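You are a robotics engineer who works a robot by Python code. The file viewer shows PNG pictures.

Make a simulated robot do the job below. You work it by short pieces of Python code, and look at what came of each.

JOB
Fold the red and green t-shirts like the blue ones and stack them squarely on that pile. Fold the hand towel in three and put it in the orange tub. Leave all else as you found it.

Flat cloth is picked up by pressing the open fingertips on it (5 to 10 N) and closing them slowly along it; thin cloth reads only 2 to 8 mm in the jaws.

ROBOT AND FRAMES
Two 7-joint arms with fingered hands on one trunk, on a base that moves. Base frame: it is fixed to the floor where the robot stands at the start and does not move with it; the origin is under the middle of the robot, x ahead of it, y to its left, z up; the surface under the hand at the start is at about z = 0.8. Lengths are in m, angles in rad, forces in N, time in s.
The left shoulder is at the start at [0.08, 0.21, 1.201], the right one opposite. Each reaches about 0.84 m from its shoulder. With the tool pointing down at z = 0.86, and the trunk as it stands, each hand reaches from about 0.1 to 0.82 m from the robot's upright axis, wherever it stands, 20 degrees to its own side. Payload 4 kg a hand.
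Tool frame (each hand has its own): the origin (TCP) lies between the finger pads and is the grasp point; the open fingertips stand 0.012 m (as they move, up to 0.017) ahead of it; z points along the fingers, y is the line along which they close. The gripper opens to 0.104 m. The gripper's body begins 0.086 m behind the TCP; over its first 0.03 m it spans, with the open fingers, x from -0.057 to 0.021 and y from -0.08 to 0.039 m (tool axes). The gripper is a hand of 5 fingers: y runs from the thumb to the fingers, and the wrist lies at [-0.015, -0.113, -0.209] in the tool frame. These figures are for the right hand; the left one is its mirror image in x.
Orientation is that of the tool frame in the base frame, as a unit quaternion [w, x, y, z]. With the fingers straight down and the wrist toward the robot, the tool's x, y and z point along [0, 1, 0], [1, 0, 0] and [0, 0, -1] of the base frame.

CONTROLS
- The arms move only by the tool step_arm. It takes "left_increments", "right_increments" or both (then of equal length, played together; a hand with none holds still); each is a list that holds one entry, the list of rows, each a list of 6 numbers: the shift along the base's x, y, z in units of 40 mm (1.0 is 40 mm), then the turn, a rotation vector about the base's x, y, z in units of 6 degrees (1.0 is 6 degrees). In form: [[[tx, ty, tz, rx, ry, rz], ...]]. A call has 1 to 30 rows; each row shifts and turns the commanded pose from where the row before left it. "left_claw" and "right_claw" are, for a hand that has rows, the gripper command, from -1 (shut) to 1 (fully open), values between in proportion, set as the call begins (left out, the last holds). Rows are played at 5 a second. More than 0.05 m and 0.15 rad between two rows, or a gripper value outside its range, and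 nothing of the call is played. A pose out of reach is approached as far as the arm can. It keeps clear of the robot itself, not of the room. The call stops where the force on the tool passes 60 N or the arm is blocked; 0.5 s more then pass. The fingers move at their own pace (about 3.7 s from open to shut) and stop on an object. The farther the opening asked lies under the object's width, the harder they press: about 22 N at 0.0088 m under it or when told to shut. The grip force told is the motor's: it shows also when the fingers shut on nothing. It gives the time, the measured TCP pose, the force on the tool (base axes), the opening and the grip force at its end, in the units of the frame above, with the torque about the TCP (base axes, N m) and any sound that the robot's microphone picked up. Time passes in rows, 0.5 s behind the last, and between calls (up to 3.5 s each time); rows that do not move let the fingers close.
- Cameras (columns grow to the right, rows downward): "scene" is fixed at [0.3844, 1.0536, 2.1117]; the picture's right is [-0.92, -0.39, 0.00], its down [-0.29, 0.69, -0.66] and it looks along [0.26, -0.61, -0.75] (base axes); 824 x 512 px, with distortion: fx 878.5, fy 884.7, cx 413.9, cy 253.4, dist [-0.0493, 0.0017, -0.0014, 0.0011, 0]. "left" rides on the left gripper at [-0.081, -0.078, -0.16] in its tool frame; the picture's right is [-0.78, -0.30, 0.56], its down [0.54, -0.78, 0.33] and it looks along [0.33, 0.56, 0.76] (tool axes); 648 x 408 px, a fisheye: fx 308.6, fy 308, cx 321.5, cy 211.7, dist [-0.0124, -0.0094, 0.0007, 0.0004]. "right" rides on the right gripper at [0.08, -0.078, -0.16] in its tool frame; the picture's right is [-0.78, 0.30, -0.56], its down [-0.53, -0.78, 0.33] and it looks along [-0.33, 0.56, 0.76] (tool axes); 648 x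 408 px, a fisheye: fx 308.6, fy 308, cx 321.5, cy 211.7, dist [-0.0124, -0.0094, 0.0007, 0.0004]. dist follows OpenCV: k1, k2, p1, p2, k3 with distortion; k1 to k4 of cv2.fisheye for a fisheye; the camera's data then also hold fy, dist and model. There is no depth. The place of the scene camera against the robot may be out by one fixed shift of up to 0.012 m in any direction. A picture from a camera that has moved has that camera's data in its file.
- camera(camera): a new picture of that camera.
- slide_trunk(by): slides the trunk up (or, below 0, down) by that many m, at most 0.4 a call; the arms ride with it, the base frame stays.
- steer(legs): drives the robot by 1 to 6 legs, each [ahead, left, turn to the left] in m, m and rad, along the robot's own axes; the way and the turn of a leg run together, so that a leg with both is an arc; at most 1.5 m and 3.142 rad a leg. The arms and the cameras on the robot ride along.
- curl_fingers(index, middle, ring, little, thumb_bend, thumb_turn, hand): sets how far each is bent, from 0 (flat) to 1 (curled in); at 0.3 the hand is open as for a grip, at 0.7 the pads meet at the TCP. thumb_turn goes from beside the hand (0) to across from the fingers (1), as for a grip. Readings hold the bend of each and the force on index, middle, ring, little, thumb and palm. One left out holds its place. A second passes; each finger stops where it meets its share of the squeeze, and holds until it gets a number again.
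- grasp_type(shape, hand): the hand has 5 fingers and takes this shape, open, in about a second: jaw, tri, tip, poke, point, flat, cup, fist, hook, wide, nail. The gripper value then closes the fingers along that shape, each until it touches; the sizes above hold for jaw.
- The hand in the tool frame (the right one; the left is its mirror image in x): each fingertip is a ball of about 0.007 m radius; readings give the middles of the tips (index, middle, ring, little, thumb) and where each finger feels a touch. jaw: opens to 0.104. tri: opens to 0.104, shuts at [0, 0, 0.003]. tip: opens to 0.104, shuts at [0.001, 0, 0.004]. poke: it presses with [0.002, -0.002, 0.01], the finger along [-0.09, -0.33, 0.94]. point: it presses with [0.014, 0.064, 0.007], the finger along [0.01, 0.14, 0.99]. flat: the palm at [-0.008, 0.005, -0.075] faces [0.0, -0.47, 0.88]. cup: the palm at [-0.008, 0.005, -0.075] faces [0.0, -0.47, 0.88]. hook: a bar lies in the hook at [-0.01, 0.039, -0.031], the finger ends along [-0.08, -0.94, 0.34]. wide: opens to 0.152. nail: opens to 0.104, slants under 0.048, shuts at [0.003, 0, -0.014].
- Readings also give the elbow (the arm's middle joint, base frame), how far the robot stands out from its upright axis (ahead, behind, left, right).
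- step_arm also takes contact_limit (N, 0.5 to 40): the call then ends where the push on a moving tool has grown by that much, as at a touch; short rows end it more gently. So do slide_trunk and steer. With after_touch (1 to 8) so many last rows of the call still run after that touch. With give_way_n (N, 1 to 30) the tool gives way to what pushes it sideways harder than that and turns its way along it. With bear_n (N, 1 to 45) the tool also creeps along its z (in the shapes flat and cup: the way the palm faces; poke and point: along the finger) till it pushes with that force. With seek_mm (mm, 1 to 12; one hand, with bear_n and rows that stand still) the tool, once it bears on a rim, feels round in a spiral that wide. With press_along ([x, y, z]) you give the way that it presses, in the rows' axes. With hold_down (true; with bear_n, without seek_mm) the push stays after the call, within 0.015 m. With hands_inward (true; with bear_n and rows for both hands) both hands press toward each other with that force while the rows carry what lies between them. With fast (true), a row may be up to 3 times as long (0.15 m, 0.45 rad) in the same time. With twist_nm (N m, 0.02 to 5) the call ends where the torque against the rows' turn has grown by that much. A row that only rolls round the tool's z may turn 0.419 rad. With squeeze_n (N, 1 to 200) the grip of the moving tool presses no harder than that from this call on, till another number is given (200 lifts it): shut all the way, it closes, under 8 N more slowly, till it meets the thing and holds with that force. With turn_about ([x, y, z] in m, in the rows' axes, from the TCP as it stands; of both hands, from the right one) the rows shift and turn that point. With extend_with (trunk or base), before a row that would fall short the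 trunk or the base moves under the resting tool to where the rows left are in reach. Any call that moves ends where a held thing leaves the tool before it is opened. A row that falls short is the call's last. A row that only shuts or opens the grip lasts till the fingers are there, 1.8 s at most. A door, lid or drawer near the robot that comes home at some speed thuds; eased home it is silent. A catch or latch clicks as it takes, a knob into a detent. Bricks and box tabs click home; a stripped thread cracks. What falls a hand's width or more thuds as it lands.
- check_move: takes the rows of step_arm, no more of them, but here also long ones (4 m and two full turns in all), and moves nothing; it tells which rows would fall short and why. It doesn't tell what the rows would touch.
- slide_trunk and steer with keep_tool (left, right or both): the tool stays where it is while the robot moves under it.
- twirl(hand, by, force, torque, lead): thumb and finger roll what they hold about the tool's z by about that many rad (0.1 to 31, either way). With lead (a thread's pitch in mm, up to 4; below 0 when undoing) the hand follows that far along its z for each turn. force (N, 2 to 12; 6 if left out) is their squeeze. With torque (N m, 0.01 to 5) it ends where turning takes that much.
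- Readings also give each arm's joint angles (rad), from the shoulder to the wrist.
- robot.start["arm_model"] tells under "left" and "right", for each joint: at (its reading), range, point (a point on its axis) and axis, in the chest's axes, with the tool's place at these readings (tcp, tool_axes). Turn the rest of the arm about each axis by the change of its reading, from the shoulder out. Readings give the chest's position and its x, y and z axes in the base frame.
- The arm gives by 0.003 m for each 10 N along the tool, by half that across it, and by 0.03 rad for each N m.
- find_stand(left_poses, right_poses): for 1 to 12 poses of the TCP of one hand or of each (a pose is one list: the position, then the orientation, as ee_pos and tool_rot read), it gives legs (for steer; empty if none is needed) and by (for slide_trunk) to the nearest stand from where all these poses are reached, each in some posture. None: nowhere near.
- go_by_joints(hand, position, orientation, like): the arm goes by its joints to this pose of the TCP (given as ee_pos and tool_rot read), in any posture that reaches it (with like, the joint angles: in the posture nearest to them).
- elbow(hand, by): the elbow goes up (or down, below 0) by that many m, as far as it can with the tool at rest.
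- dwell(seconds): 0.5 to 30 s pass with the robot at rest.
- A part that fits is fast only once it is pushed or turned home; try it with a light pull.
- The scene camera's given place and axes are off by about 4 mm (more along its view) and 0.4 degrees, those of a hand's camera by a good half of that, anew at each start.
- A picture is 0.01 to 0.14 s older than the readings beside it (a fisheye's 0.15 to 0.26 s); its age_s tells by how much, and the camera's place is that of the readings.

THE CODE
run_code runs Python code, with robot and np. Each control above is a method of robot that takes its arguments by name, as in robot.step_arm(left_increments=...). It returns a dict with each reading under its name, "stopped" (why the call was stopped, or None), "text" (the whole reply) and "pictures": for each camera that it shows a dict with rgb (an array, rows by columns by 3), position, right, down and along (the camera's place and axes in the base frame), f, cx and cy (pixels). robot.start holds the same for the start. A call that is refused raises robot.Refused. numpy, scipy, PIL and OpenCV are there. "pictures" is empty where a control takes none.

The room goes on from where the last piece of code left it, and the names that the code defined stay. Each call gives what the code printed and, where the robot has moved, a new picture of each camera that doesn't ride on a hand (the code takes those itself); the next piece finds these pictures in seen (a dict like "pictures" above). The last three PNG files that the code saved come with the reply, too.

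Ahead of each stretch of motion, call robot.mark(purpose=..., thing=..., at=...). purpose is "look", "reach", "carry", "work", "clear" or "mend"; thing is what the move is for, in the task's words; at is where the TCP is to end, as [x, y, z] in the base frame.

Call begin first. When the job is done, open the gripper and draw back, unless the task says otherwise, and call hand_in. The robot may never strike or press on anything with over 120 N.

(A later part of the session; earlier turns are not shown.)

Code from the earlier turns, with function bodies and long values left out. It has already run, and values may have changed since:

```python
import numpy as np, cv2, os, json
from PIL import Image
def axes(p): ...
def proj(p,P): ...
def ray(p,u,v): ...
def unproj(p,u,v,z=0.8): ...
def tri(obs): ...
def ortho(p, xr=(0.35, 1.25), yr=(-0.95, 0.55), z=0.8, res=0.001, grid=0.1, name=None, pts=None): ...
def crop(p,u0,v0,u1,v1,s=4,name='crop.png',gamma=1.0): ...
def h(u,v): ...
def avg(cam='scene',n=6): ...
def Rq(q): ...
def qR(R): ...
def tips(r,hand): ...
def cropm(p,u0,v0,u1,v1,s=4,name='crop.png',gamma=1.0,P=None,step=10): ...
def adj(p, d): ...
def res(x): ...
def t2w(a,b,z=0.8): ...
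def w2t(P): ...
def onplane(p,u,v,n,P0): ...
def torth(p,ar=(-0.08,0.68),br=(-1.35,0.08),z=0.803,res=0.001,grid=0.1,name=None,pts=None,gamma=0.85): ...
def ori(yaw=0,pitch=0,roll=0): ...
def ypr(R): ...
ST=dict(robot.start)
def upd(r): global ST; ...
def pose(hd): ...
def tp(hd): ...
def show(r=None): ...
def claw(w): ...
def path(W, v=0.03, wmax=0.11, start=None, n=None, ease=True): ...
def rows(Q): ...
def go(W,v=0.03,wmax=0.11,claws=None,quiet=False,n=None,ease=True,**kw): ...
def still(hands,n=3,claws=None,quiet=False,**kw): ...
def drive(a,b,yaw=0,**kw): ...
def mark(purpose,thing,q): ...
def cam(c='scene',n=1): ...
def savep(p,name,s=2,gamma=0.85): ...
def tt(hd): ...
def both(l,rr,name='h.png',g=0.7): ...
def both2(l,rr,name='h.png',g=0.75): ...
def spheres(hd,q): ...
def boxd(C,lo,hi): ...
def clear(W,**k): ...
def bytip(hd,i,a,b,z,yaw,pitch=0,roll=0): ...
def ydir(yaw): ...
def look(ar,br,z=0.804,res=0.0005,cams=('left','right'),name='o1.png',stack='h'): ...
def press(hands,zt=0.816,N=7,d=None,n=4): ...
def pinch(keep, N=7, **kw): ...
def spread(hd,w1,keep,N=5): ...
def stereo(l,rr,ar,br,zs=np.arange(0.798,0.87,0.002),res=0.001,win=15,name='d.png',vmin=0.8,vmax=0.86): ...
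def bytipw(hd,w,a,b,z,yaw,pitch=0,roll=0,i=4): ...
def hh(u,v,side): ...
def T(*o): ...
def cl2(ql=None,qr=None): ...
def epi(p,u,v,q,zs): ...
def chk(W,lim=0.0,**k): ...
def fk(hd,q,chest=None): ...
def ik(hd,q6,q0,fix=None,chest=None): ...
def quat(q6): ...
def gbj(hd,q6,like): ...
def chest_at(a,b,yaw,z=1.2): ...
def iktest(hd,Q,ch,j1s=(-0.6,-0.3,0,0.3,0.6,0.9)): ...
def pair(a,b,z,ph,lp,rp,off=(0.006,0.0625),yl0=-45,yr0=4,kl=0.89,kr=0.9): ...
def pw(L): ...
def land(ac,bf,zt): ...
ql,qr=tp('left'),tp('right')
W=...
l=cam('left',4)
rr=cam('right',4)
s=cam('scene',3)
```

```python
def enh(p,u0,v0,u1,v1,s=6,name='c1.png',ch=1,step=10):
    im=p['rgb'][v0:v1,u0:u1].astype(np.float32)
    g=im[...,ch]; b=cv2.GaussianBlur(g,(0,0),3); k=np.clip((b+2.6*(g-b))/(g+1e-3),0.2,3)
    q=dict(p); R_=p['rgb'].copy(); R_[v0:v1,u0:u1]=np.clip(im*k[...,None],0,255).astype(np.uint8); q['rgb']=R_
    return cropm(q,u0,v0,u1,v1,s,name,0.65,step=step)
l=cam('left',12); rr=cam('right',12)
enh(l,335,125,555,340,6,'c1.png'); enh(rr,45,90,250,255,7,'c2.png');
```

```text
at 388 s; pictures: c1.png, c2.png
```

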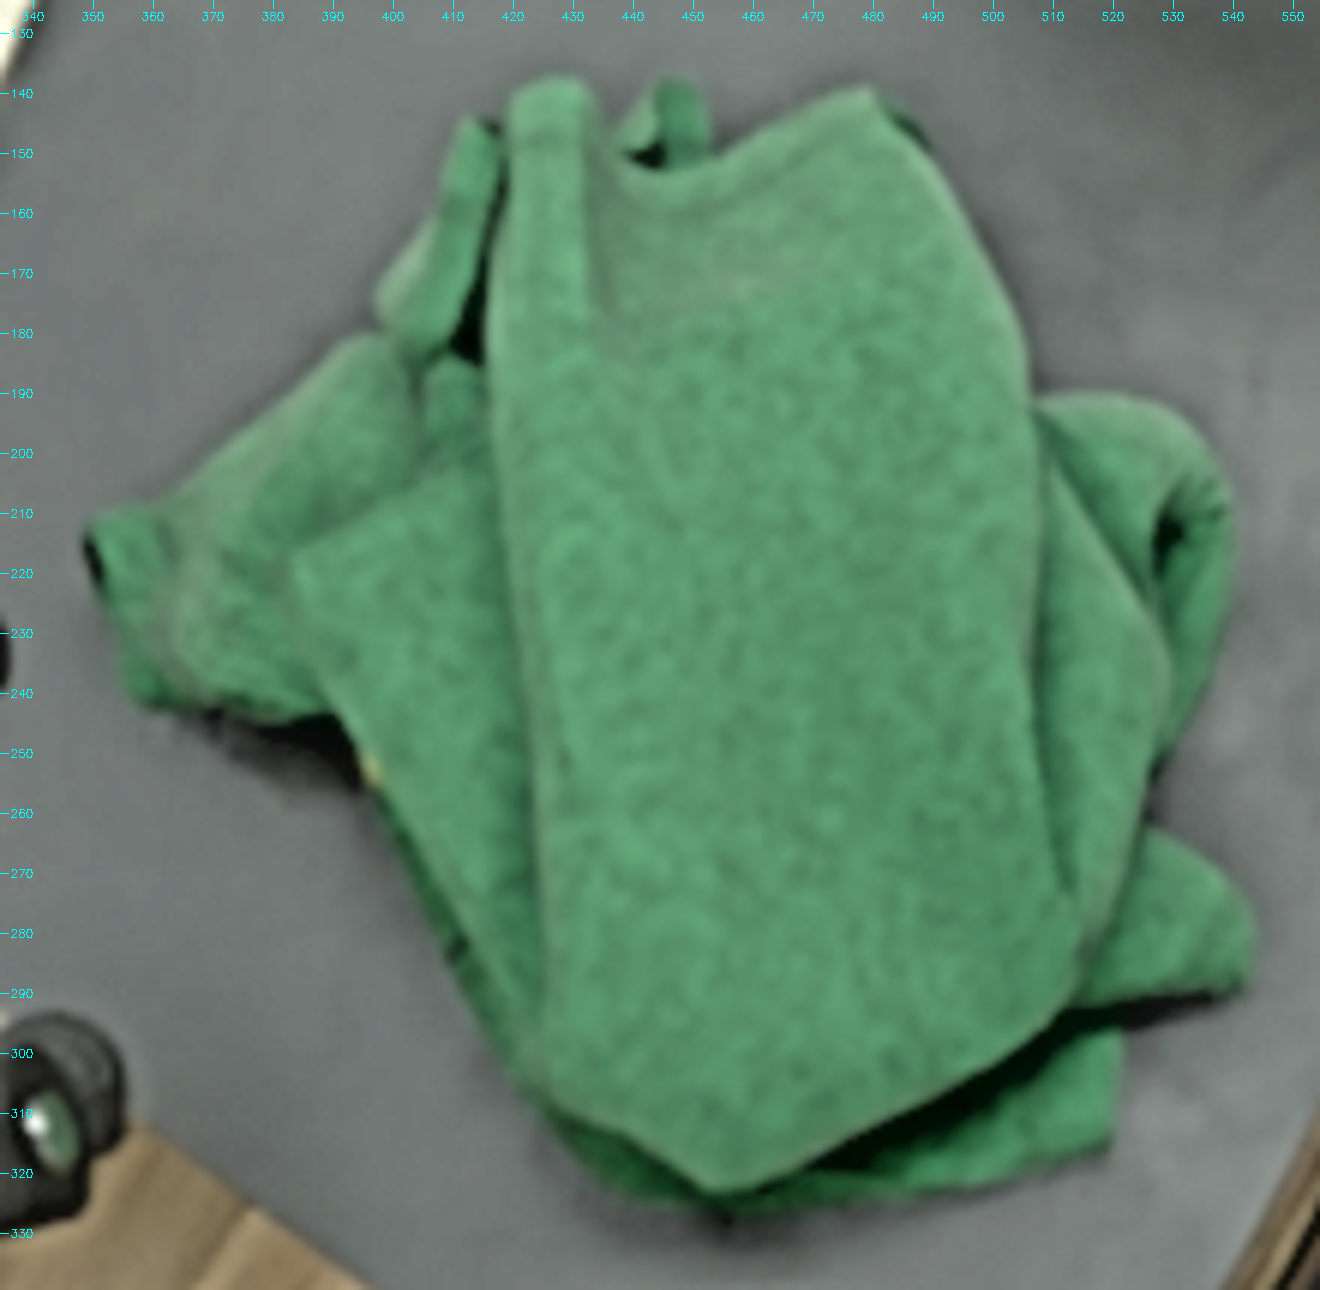

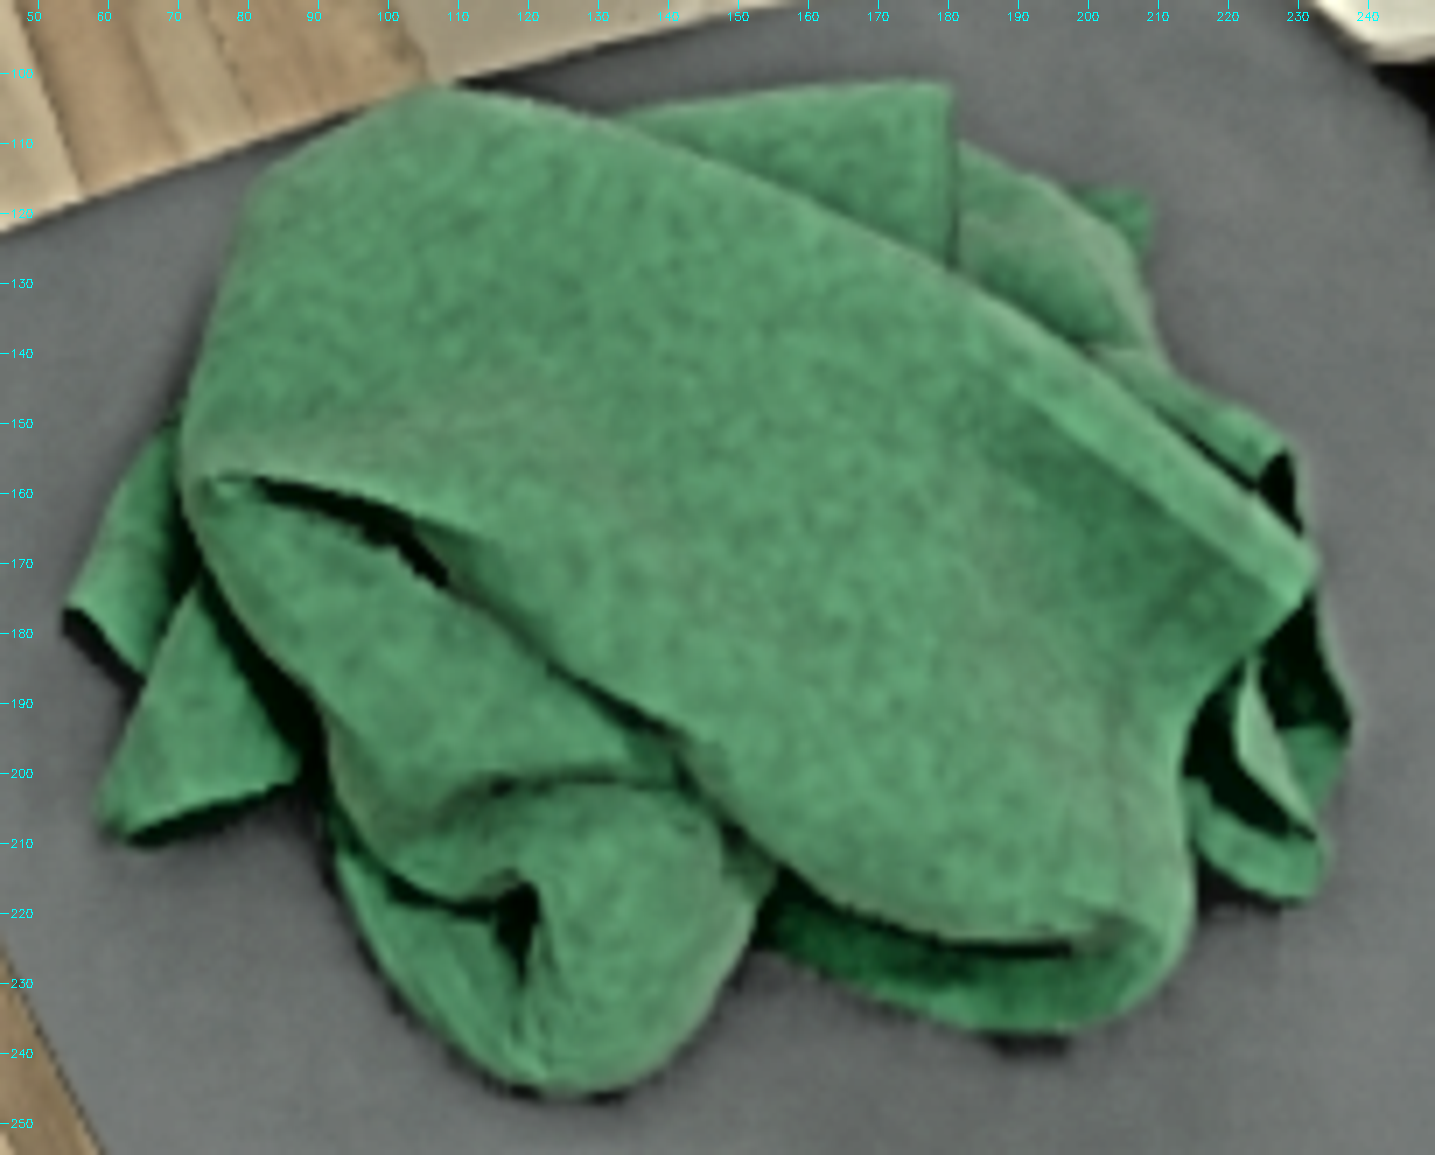

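```python
print('hem right',T((l,479,140),(rr,213,221)))
print('ridge end',T((l,427,138),(rr,232,171)))
print('fold tip',T((l,384,217),(rr,180,102)))
print('collar tip',T((l,350,211),(rr,209,117)))
print('cuff',T((l,448,138),(rr,232,216)))
Z,C=stereo(l,rr,(0.02,0.26),(-0.25,-0.02),zs=np.arange(0.798,0.90,0.002),vmin=0.8,vmax=0.89,name='d.png')
print('b   ',np.round(-0.02-np.arange(10,230,20)*0.001,2))
for i in range(10,240,20):
    print('%.2f'%(0.26-i*0.001),' '.join(('%.3f'%Z[i,j] if C[i,j]>0.4 else '  -  ') for j in range(10,230,20)))
```

```text
hem right (array([ 0.1455, -0.2222,  0.8355]), [0.0003, 0.0003])
ridge end (array([ 0.1886, -0.1915,  0.8591]), [0.0005, 0.0005])
fold tip (array([ 0.1769, -0.0944,  0.8726]), [0.0005, 0.0005])
collar tip (array([ 0.2513, -0.0902,  0.8216]), [0.0006, 0.0006])
cuff (array([ 0.1898, -0.2242,  0.8121]), [0.002, 0.002])
b    [-0.03 -0.05 -0.07 -0.09 -0.11 -0.13 -0.15 -0.17 -0.19 -0.21 -0.23]
0.25 0.806 0.846 0.888 0.842 0.826 0.812 0.896 0.826   -   0.888 0.802
0.23   -     -   0.806 0.828 0.846 0.826 0.894 0.824 0.866   -   0.856
0.21 0.808   -     -   0.836 0.824 0.844 0.868 0.824 0.868 0.826 0.852
0.19 0.844 0.866 0.868   -     -     -   0.898 0.858   -   0.814 0.822
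0.17 0.804 0.866 0.868 0.870   -   0.864 0.862 0.860 0.834   -     -  
0.15   -   0.866 0.856 0.866 0.866   -   0.898   -   0.840 0.838 0.834
0.13 0.846 0.858   -   0.866 0.870 0.866   -     -     -   0.832 0.830
0.11   -     -   0.862 0.870 0.858 0.880 0.856 0.854 0.830 0.830 0.872
0.09   -   0.846 0.860   -     -   0.860 0.858 0.850 0.820 0.850 0.884
0.07 0.816 0.828   -   0.848 0.854 0.854 0.840 0.826 0.816 0.844 0.802
0.05 0.800 0.810 0.836 0.842 0.830 0.830 0.880 0.824 0.798 0.800 0.800
0.03   -   0.818 0.816 0.852 0.814 0.836   -   0.798 0.800 0.892 0.800
at 388 s; pictures: d.png
```

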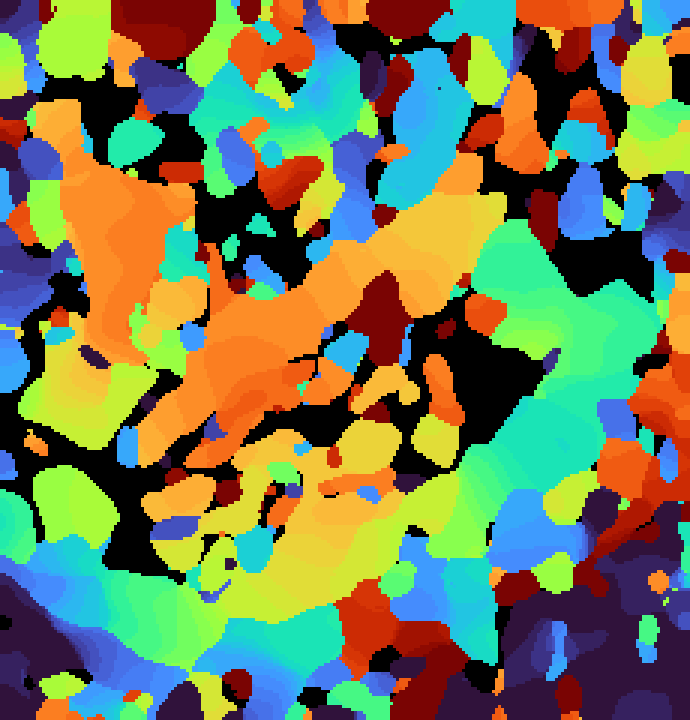

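```python
W={'right':[(0.125,-0.235,0.90,55,12,0),(0.137,-0.206,0.858,75,12,0),(0.137,-0.205,0.830,75,12,0)]}
print(cl2(tuple(tp('left')),W['right'][-1]))
if chk(W,v=0.025):
    mark('reach','green t-shirt',W['right'][-1])
    go(W,v=0.025,claws={'right':claw(0.04)})
    print(tt('right').round(3),ST['right_joint angles'])
    l=cam('left',2); rr=cam('right',2); both2(l,rr)
```

```text
[0.453 0.384 0.241 0.399 0.116 9.    5.   ]
clear {'right': {'shelf': np.float64(0.234), 'wall': np.float64(0.399), 'table': np.float64(0.017)}}
11 rows: every row is in reach
stopped: None t 391.2
left [ 0.1442 -0.0395  0.9552] [-31.2   2.2  -2.2] F [0.2, -1.1, -0.3] open 0.0357 grip 0.1 ff [0.0, 0.0, 0.0, 0.0, 0.0, 0.1] elb [-0.12  0.25  1.02]
right [ 0.1372 -0.2062  0.8298] [75.1 11.9 -0. ] F [-0.8, 2.1, 1.5] open 0.0409 grip 0.0 ff [0.0, 0.1, 0.0, 0.0, 0.0, 0.0] elb [-0.17 -0.38  0.91]
base [-0.347 -0.153] 0.5 chest z 1.197
[[ 0.139 -0.179  0.832]
 [ 0.155 -0.183  0.831]
 [ 0.171 -0.186  0.835]
 [ 0.185 -0.192  0.848]
 [ 0.131 -0.232  0.821]] [0.169, 0.387, -0.232, 1.47, 0.883, -1.506, -1.147]
at 391 s; pictures: scene, h.png
```

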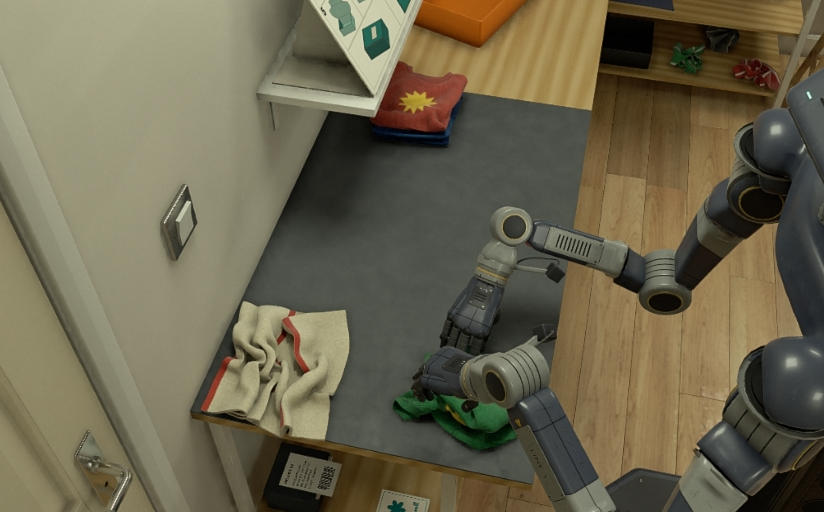

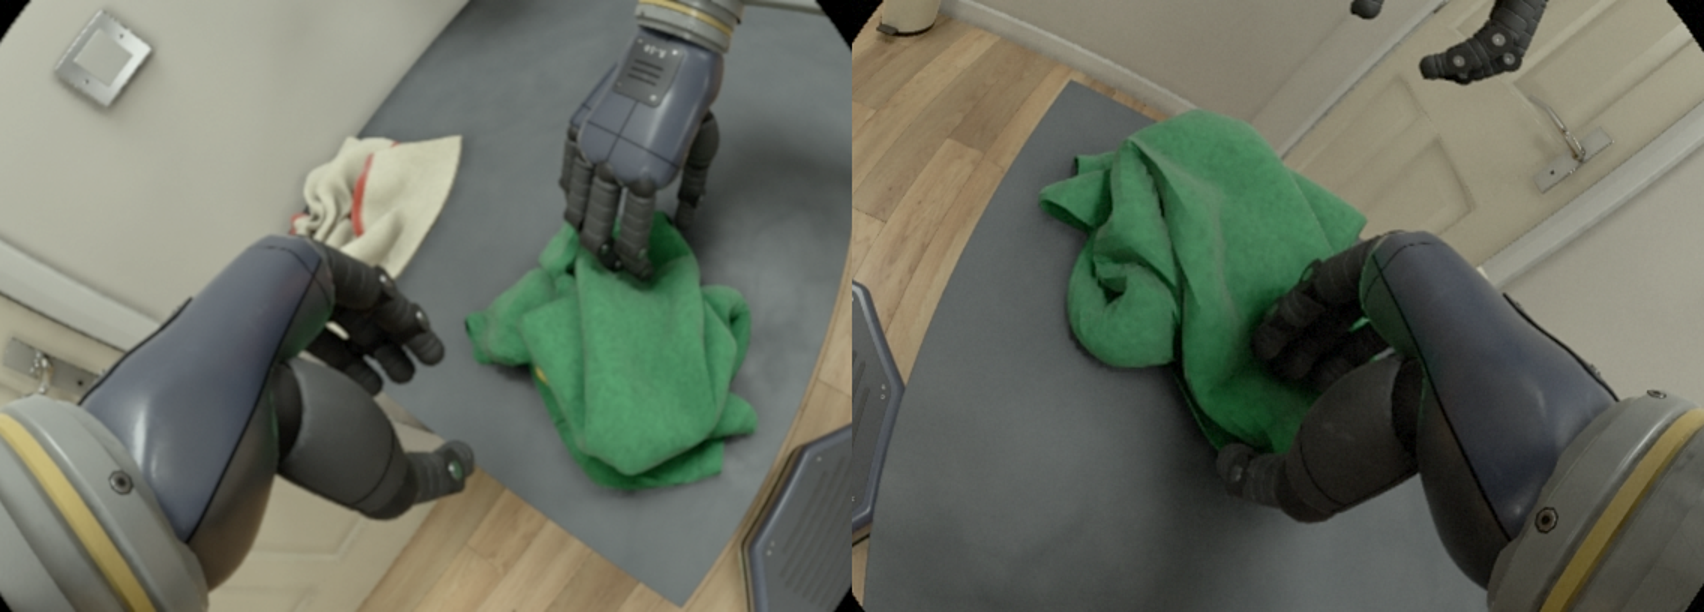

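```python
y=ydir(75)*0.018
mark('work','green t-shirt',(0.2,-0.34,1.03))
go({'right':[(0.137+y[0],-0.205+y[1],0.830,75,12,0)]},n=7,ease=False,claws={'right':-1},quiet=True)
still(['right'],2)
W={'right':[(0.145,-0.20,0.89,75,12,0),(0.165,-0.25,0.98,72,12,0),(0.20,-0.34,1.03,68,12,0)]}
if chk(W):
    go(W,v=0.03)
    l=cam('left',3); rr=cam('right',3); s=cam('scene',3); both2(l,rr); cropm(s,360,230,580,470,5,'c3.png',0.7);
```

```text
stopped: None t 394.1
left [ 0.1441 -0.0395  0.9552] [-31.2   2.2  -2.2] F [0.2, -1.0, -0.4] open 0.0357 grip 0.1 ff [0.1, 0.0, 0.0, 0.0, 0.1, 0.1] elb [-0.12  0.25  1.02]
right [ 0.1421 -0.1879  0.8301] [75.1 11.9 -0. ] F [0.2, 1.6, 0.2] open 0.0 grip 21.9 ff [0.0, 0.1, 0.1, 0.1, 0.0, 0.1] elb [-0.17 -0.38  0.91]
base [-0.347 -0.153] 0.5 chest z 1.197
clear {'right': {'shelf': np.float64(0.156), 'wall': np.float64(0.336), 'table': np.float64(0.017)}}
11 rows: every row is in reach
stopped: None t 396.9
left [ 0.1442 -0.0399  0.9552] [-31.2   2.2  -2.2] F [0.2, -1.1, -0.1] open 0.0357 grip 0.0 ff [0.0, 0.0, 0.1, 0.0, 0.1, 0.0] elb [-0.12  0.25  1.02]
right [ 0.2003 -0.3405  1.0302] [68.1 12.3  0.3] F [-0.7, 1.2, -1.2] open 0.0 grip 21.9 ff [0.0, 0.1, 0.0, 0.1, 0.0, 0.0] elb [-0.06 -0.47  1.  ]
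base [-0.347 -0.153] 0.5 chest z 1.1971
at 398 s; pictures: scene, h.png, c3.png
```

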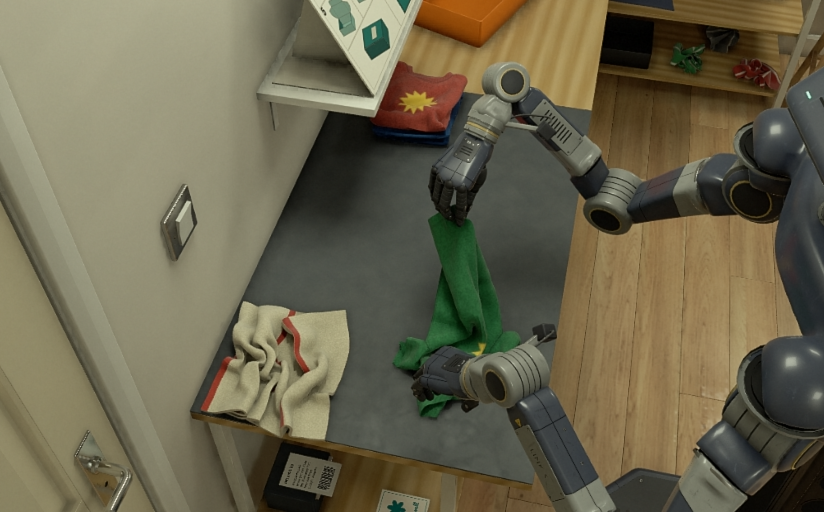

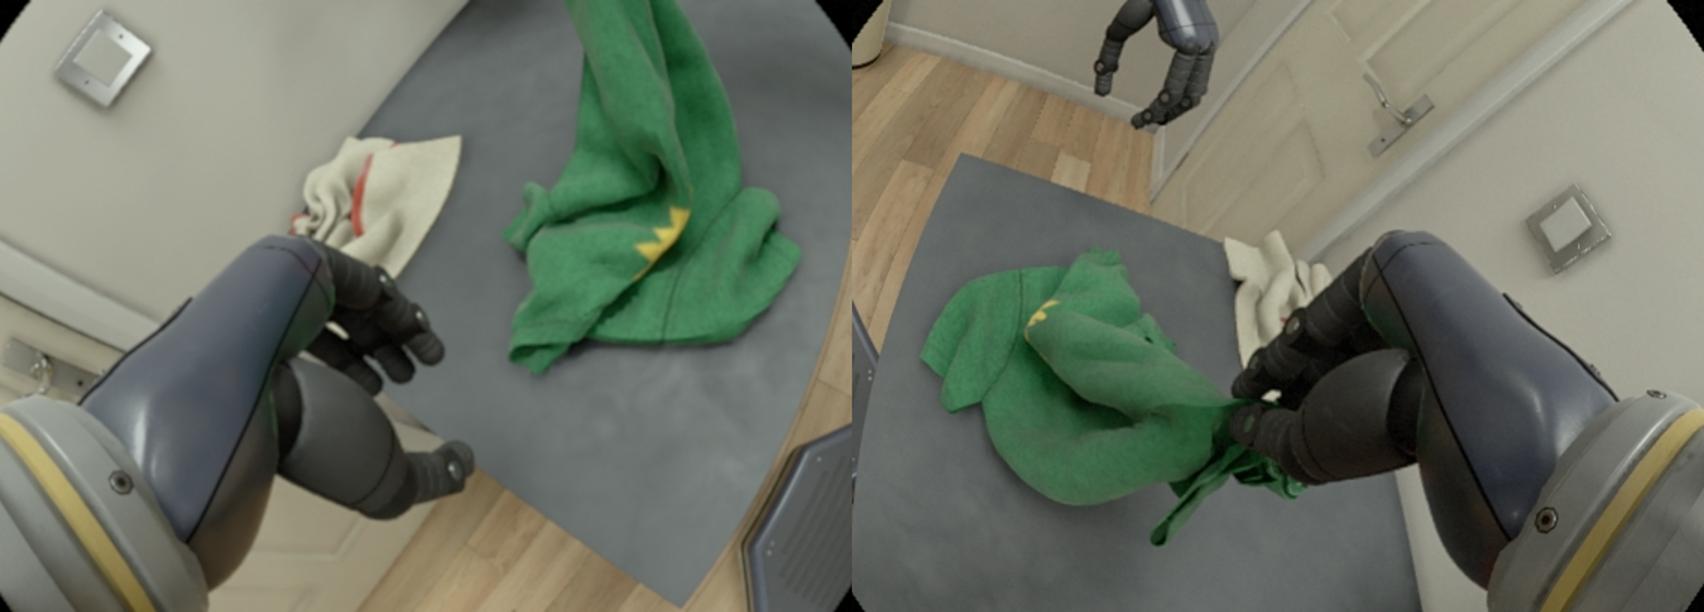

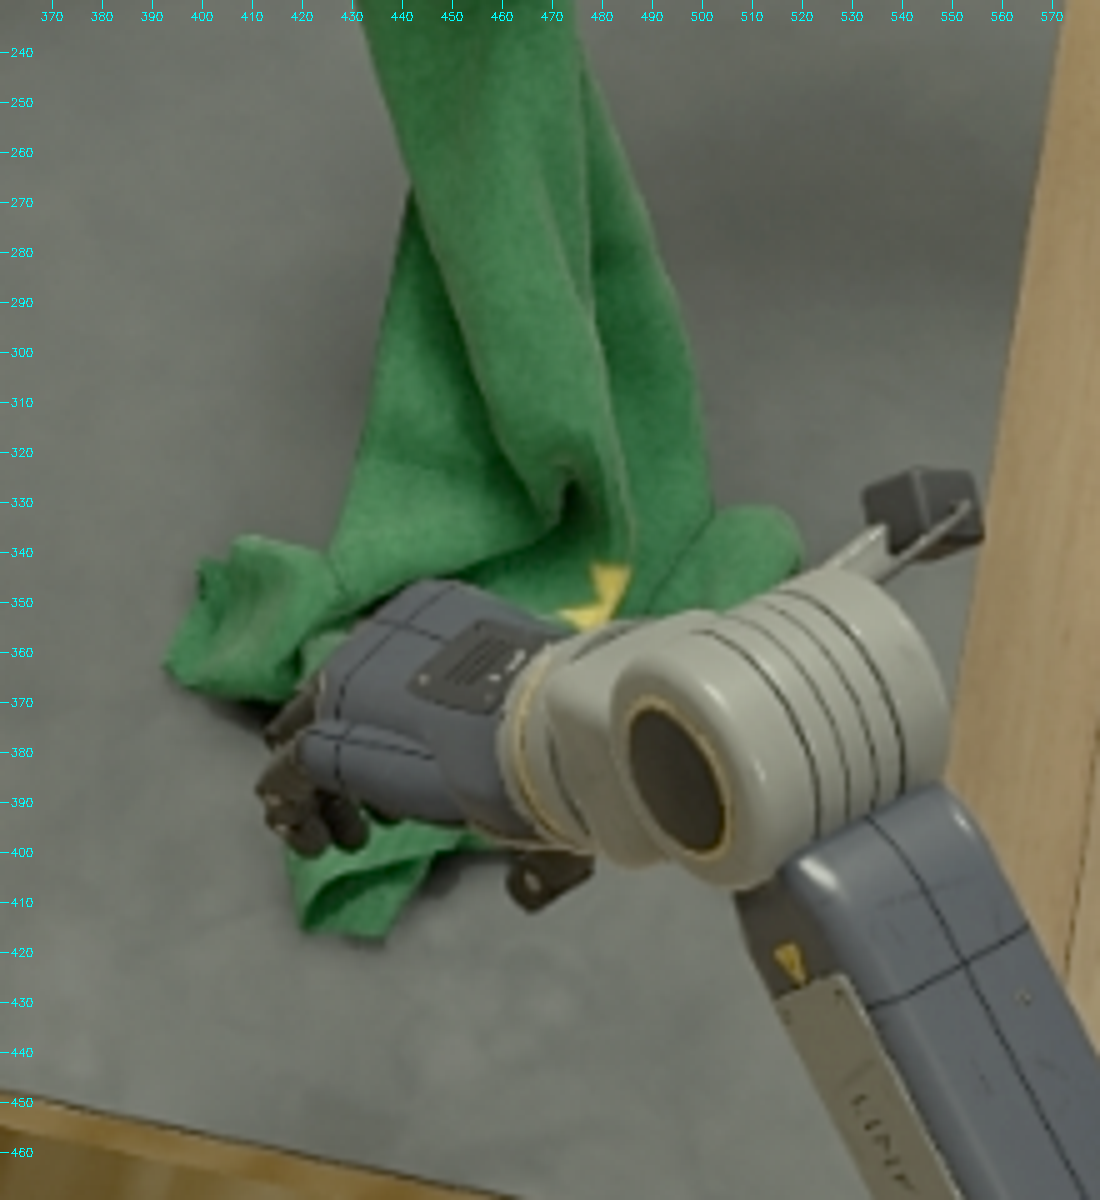

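```python
l=cam('left',10); rr=cam('right',10)
enh(l,360,90,590,260,6,'c1.png'); enh(rr,70,155,290,350,6,'c2.png')
A=torth(l,ar=(0.0,0.33),br=(-0.36,-0.02),z=0.815,res=0.0004,grid=0.05,gamma=0.6)
B=torth(rr,ar=(0.0,0.33),br=(-0.36,-0.02),z=0.815,res=0.0004,grid=0.05,gamma=0.6)
Image.fromarray(np.hstack([A,B])).save('o1.png')
```

```text
at 398 s; pictures: c1.png, c2.png, o1.png
```

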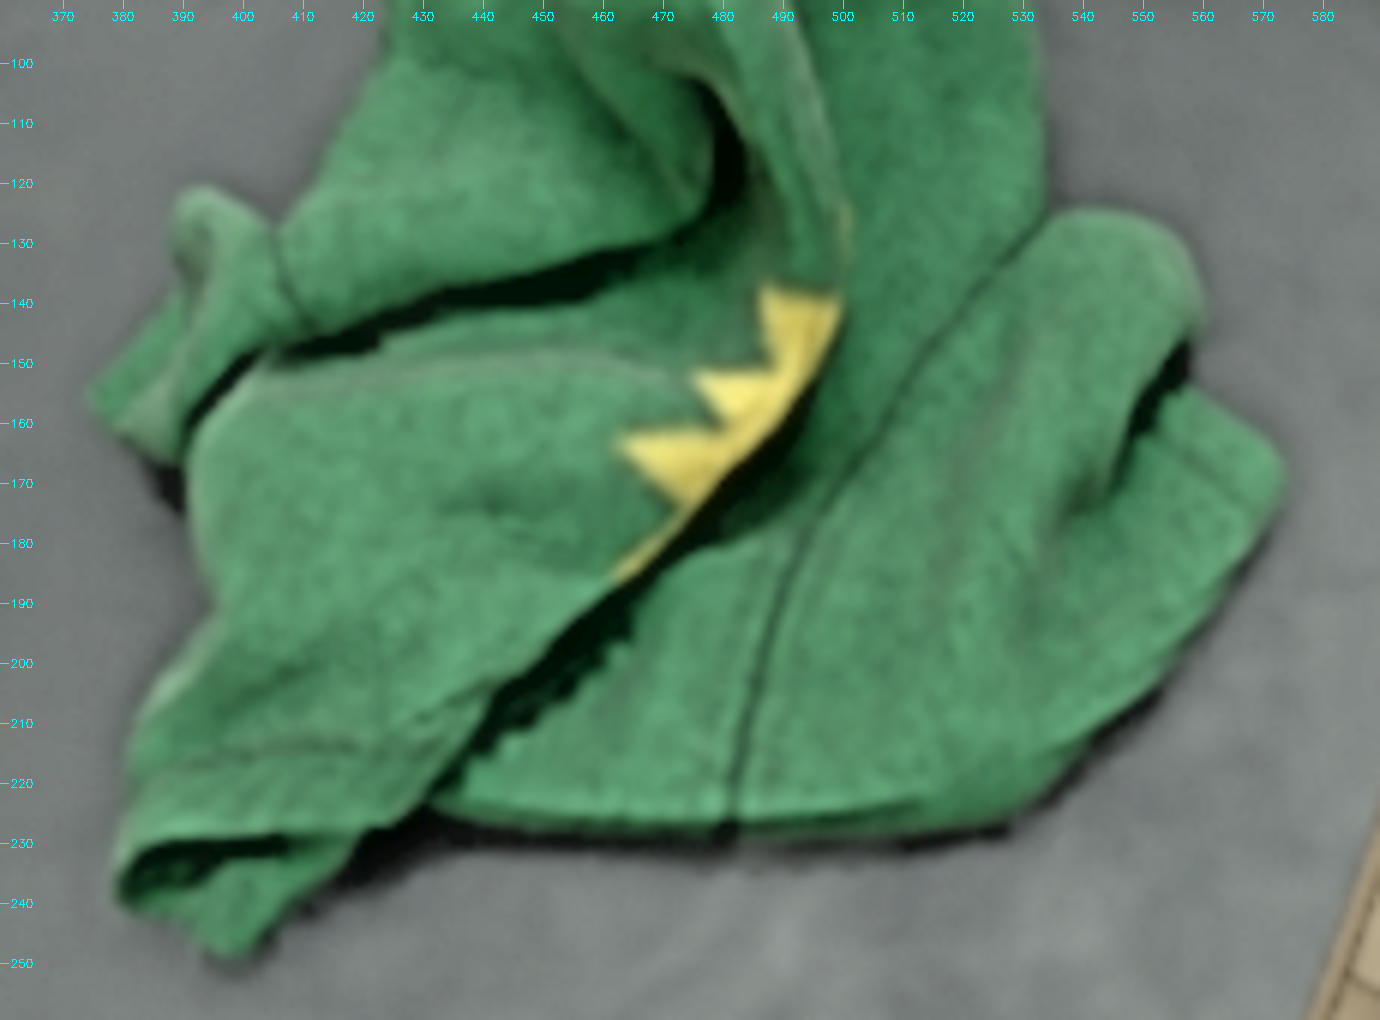

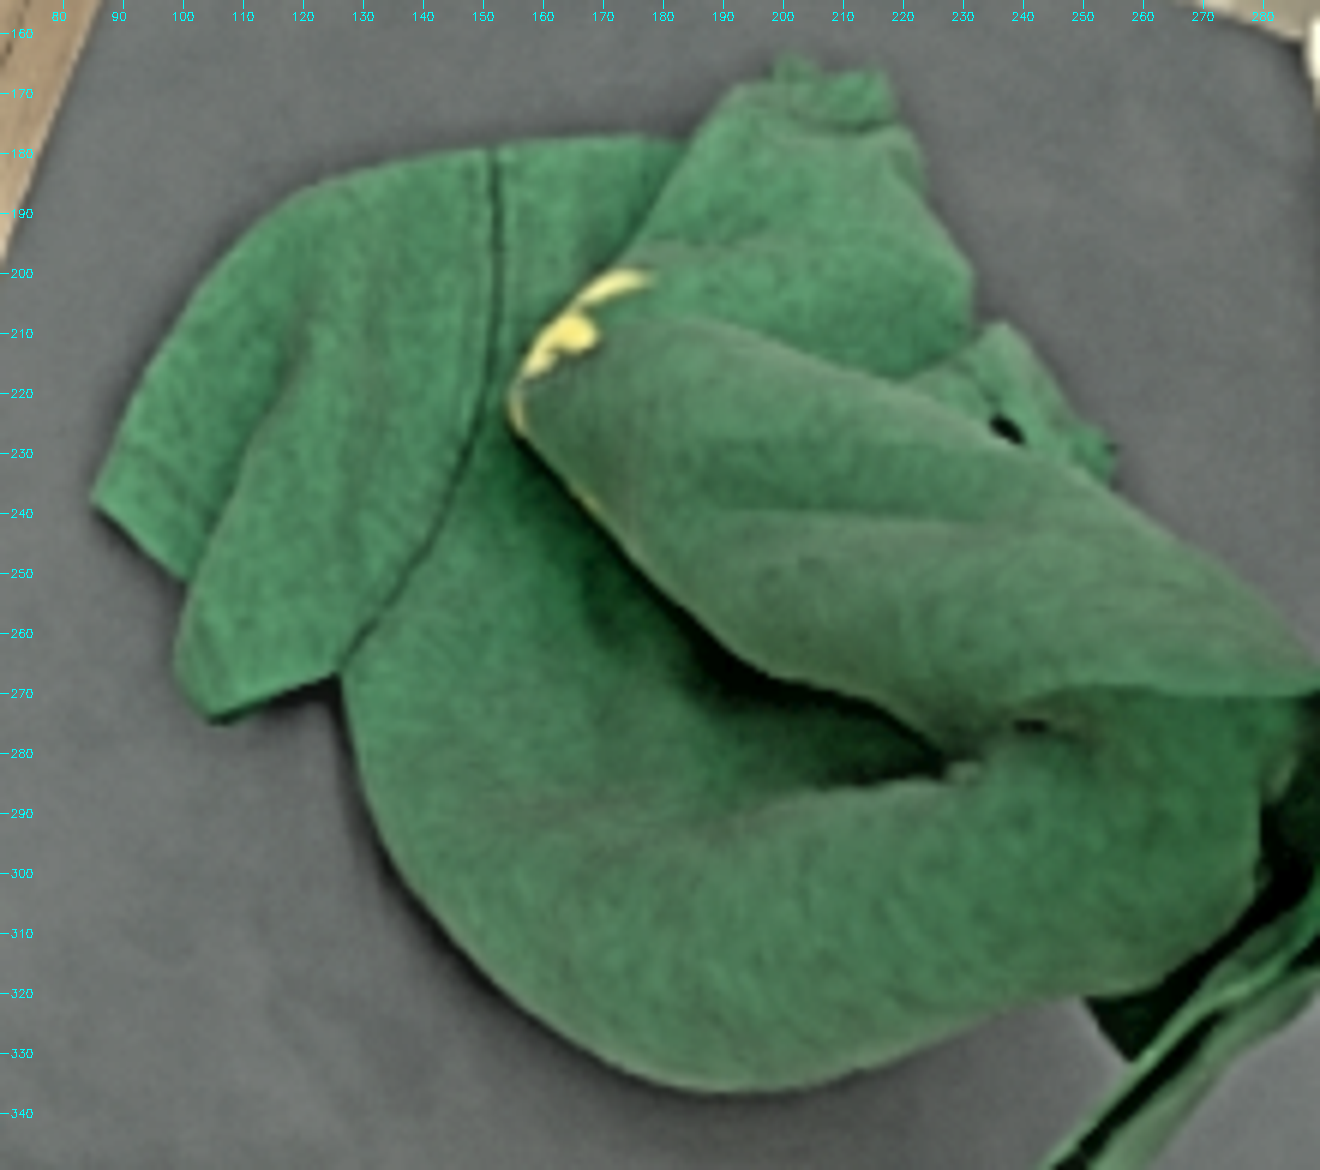

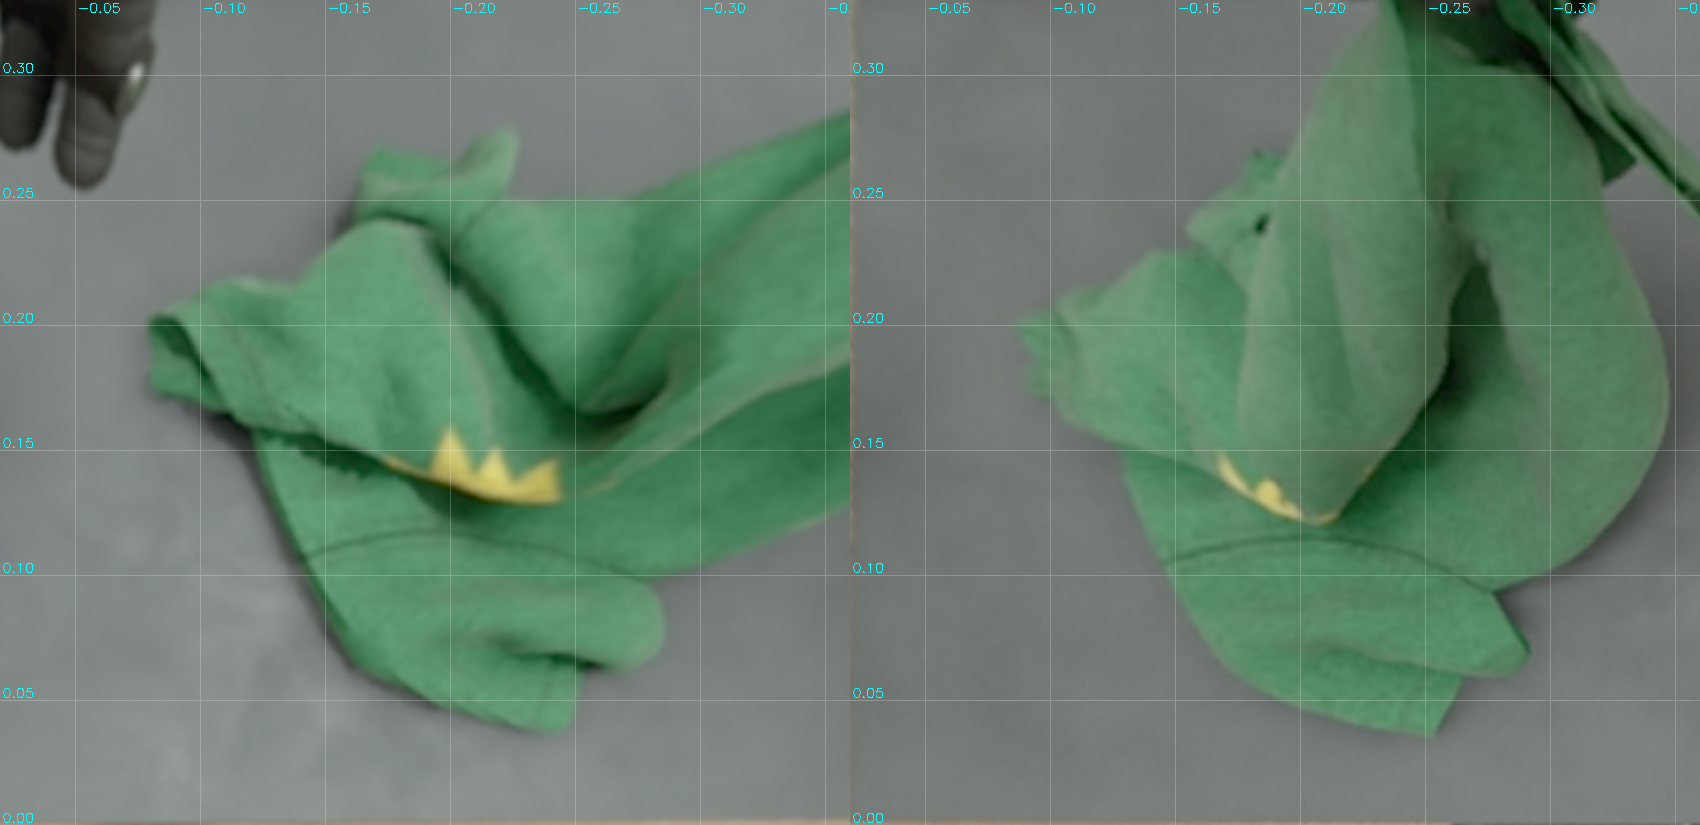

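```python
import inspect
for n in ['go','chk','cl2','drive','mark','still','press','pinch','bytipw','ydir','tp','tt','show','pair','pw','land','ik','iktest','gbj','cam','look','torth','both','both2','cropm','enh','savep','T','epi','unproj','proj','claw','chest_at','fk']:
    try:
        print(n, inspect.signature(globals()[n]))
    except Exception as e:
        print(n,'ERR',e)
print(type(ST), ST.keys() if hasattr(ST,'keys') else ST)
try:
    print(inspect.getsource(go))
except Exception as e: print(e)
s=cam('scene','s.png')
show()
```

```text
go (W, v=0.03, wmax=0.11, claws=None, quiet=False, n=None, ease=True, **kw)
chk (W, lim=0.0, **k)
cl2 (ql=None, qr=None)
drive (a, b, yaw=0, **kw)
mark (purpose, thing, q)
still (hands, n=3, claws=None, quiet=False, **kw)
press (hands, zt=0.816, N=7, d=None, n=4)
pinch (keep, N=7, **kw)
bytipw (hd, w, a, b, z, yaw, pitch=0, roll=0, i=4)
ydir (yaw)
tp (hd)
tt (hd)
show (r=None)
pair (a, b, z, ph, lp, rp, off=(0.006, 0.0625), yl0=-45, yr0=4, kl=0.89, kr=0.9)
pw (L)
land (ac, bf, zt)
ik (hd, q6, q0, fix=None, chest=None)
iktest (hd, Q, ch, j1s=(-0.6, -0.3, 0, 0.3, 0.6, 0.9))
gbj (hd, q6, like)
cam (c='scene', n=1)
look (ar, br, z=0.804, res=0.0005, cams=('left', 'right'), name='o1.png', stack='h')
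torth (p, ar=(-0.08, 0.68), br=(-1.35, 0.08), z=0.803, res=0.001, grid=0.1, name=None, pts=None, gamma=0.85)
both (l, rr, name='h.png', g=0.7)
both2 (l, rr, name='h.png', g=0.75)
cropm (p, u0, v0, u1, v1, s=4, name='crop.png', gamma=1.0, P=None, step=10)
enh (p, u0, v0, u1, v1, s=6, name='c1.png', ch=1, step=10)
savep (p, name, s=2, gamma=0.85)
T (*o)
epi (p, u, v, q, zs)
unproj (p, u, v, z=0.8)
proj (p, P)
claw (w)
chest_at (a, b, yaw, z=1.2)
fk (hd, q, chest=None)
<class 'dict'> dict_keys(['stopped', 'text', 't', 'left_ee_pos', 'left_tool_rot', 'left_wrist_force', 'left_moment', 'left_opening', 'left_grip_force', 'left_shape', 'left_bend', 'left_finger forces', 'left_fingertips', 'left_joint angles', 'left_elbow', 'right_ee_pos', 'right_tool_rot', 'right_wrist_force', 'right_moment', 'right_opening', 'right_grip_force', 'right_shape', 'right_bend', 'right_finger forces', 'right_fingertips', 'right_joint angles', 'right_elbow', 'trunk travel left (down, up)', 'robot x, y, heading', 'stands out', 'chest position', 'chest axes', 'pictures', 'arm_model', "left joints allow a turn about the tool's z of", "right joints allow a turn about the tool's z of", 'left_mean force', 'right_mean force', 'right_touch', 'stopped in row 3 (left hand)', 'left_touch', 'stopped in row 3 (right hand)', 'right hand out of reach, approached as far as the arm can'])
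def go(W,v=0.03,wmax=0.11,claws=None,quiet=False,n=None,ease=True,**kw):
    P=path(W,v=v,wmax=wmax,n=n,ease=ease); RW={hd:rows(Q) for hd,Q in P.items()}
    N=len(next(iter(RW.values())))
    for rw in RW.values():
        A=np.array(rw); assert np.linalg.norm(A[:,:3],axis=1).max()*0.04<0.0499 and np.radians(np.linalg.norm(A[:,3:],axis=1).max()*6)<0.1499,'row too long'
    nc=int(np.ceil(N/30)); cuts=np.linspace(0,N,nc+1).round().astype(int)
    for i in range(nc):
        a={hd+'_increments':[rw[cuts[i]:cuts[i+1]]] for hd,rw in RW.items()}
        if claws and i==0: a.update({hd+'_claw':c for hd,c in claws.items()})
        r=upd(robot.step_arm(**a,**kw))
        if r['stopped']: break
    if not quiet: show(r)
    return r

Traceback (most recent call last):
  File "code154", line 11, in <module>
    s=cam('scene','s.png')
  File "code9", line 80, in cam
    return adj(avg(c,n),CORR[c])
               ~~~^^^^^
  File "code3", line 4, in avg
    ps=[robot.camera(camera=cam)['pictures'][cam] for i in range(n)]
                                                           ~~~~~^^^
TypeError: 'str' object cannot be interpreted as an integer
at 398 s; pictures: none, as the robot has not moved
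```

```python
show()
```

```text
left [ 0.1442 -0.0399  0.9552] [-31.2   2.2  -2.2] F [0.2, -1.1, -0.1] open 0.0357 grip 0.0 ff [0.0, 0.0, 0.1, 0.0, 0.1, 0.0] elb [-0.12  0.25  1.02]
right [ 0.2003 -0.3405  1.0302] [68.1 12.3  0.3] F [-0.7, 1.2, -1.2] open 0.0 grip 21.9 ff [0.0, 0.1, 0.0, 0.1, 0.0, 0.0] elb [-0.06 -0.47  1.  ]
base [-0.347 -0.153] 0.5 chest z 1.1971
at 398 s; pictures: none, as the robot has not moved
```

```python
s=cam('scene',3); l=cam('left',2); rr=cam('right',2)
savep(s,'s.png',2)
both2(l,rr,'h.png')
torth(s,name='o.png')
```

```text
at 398 s; pictures: s.png, h.png, o.png
```

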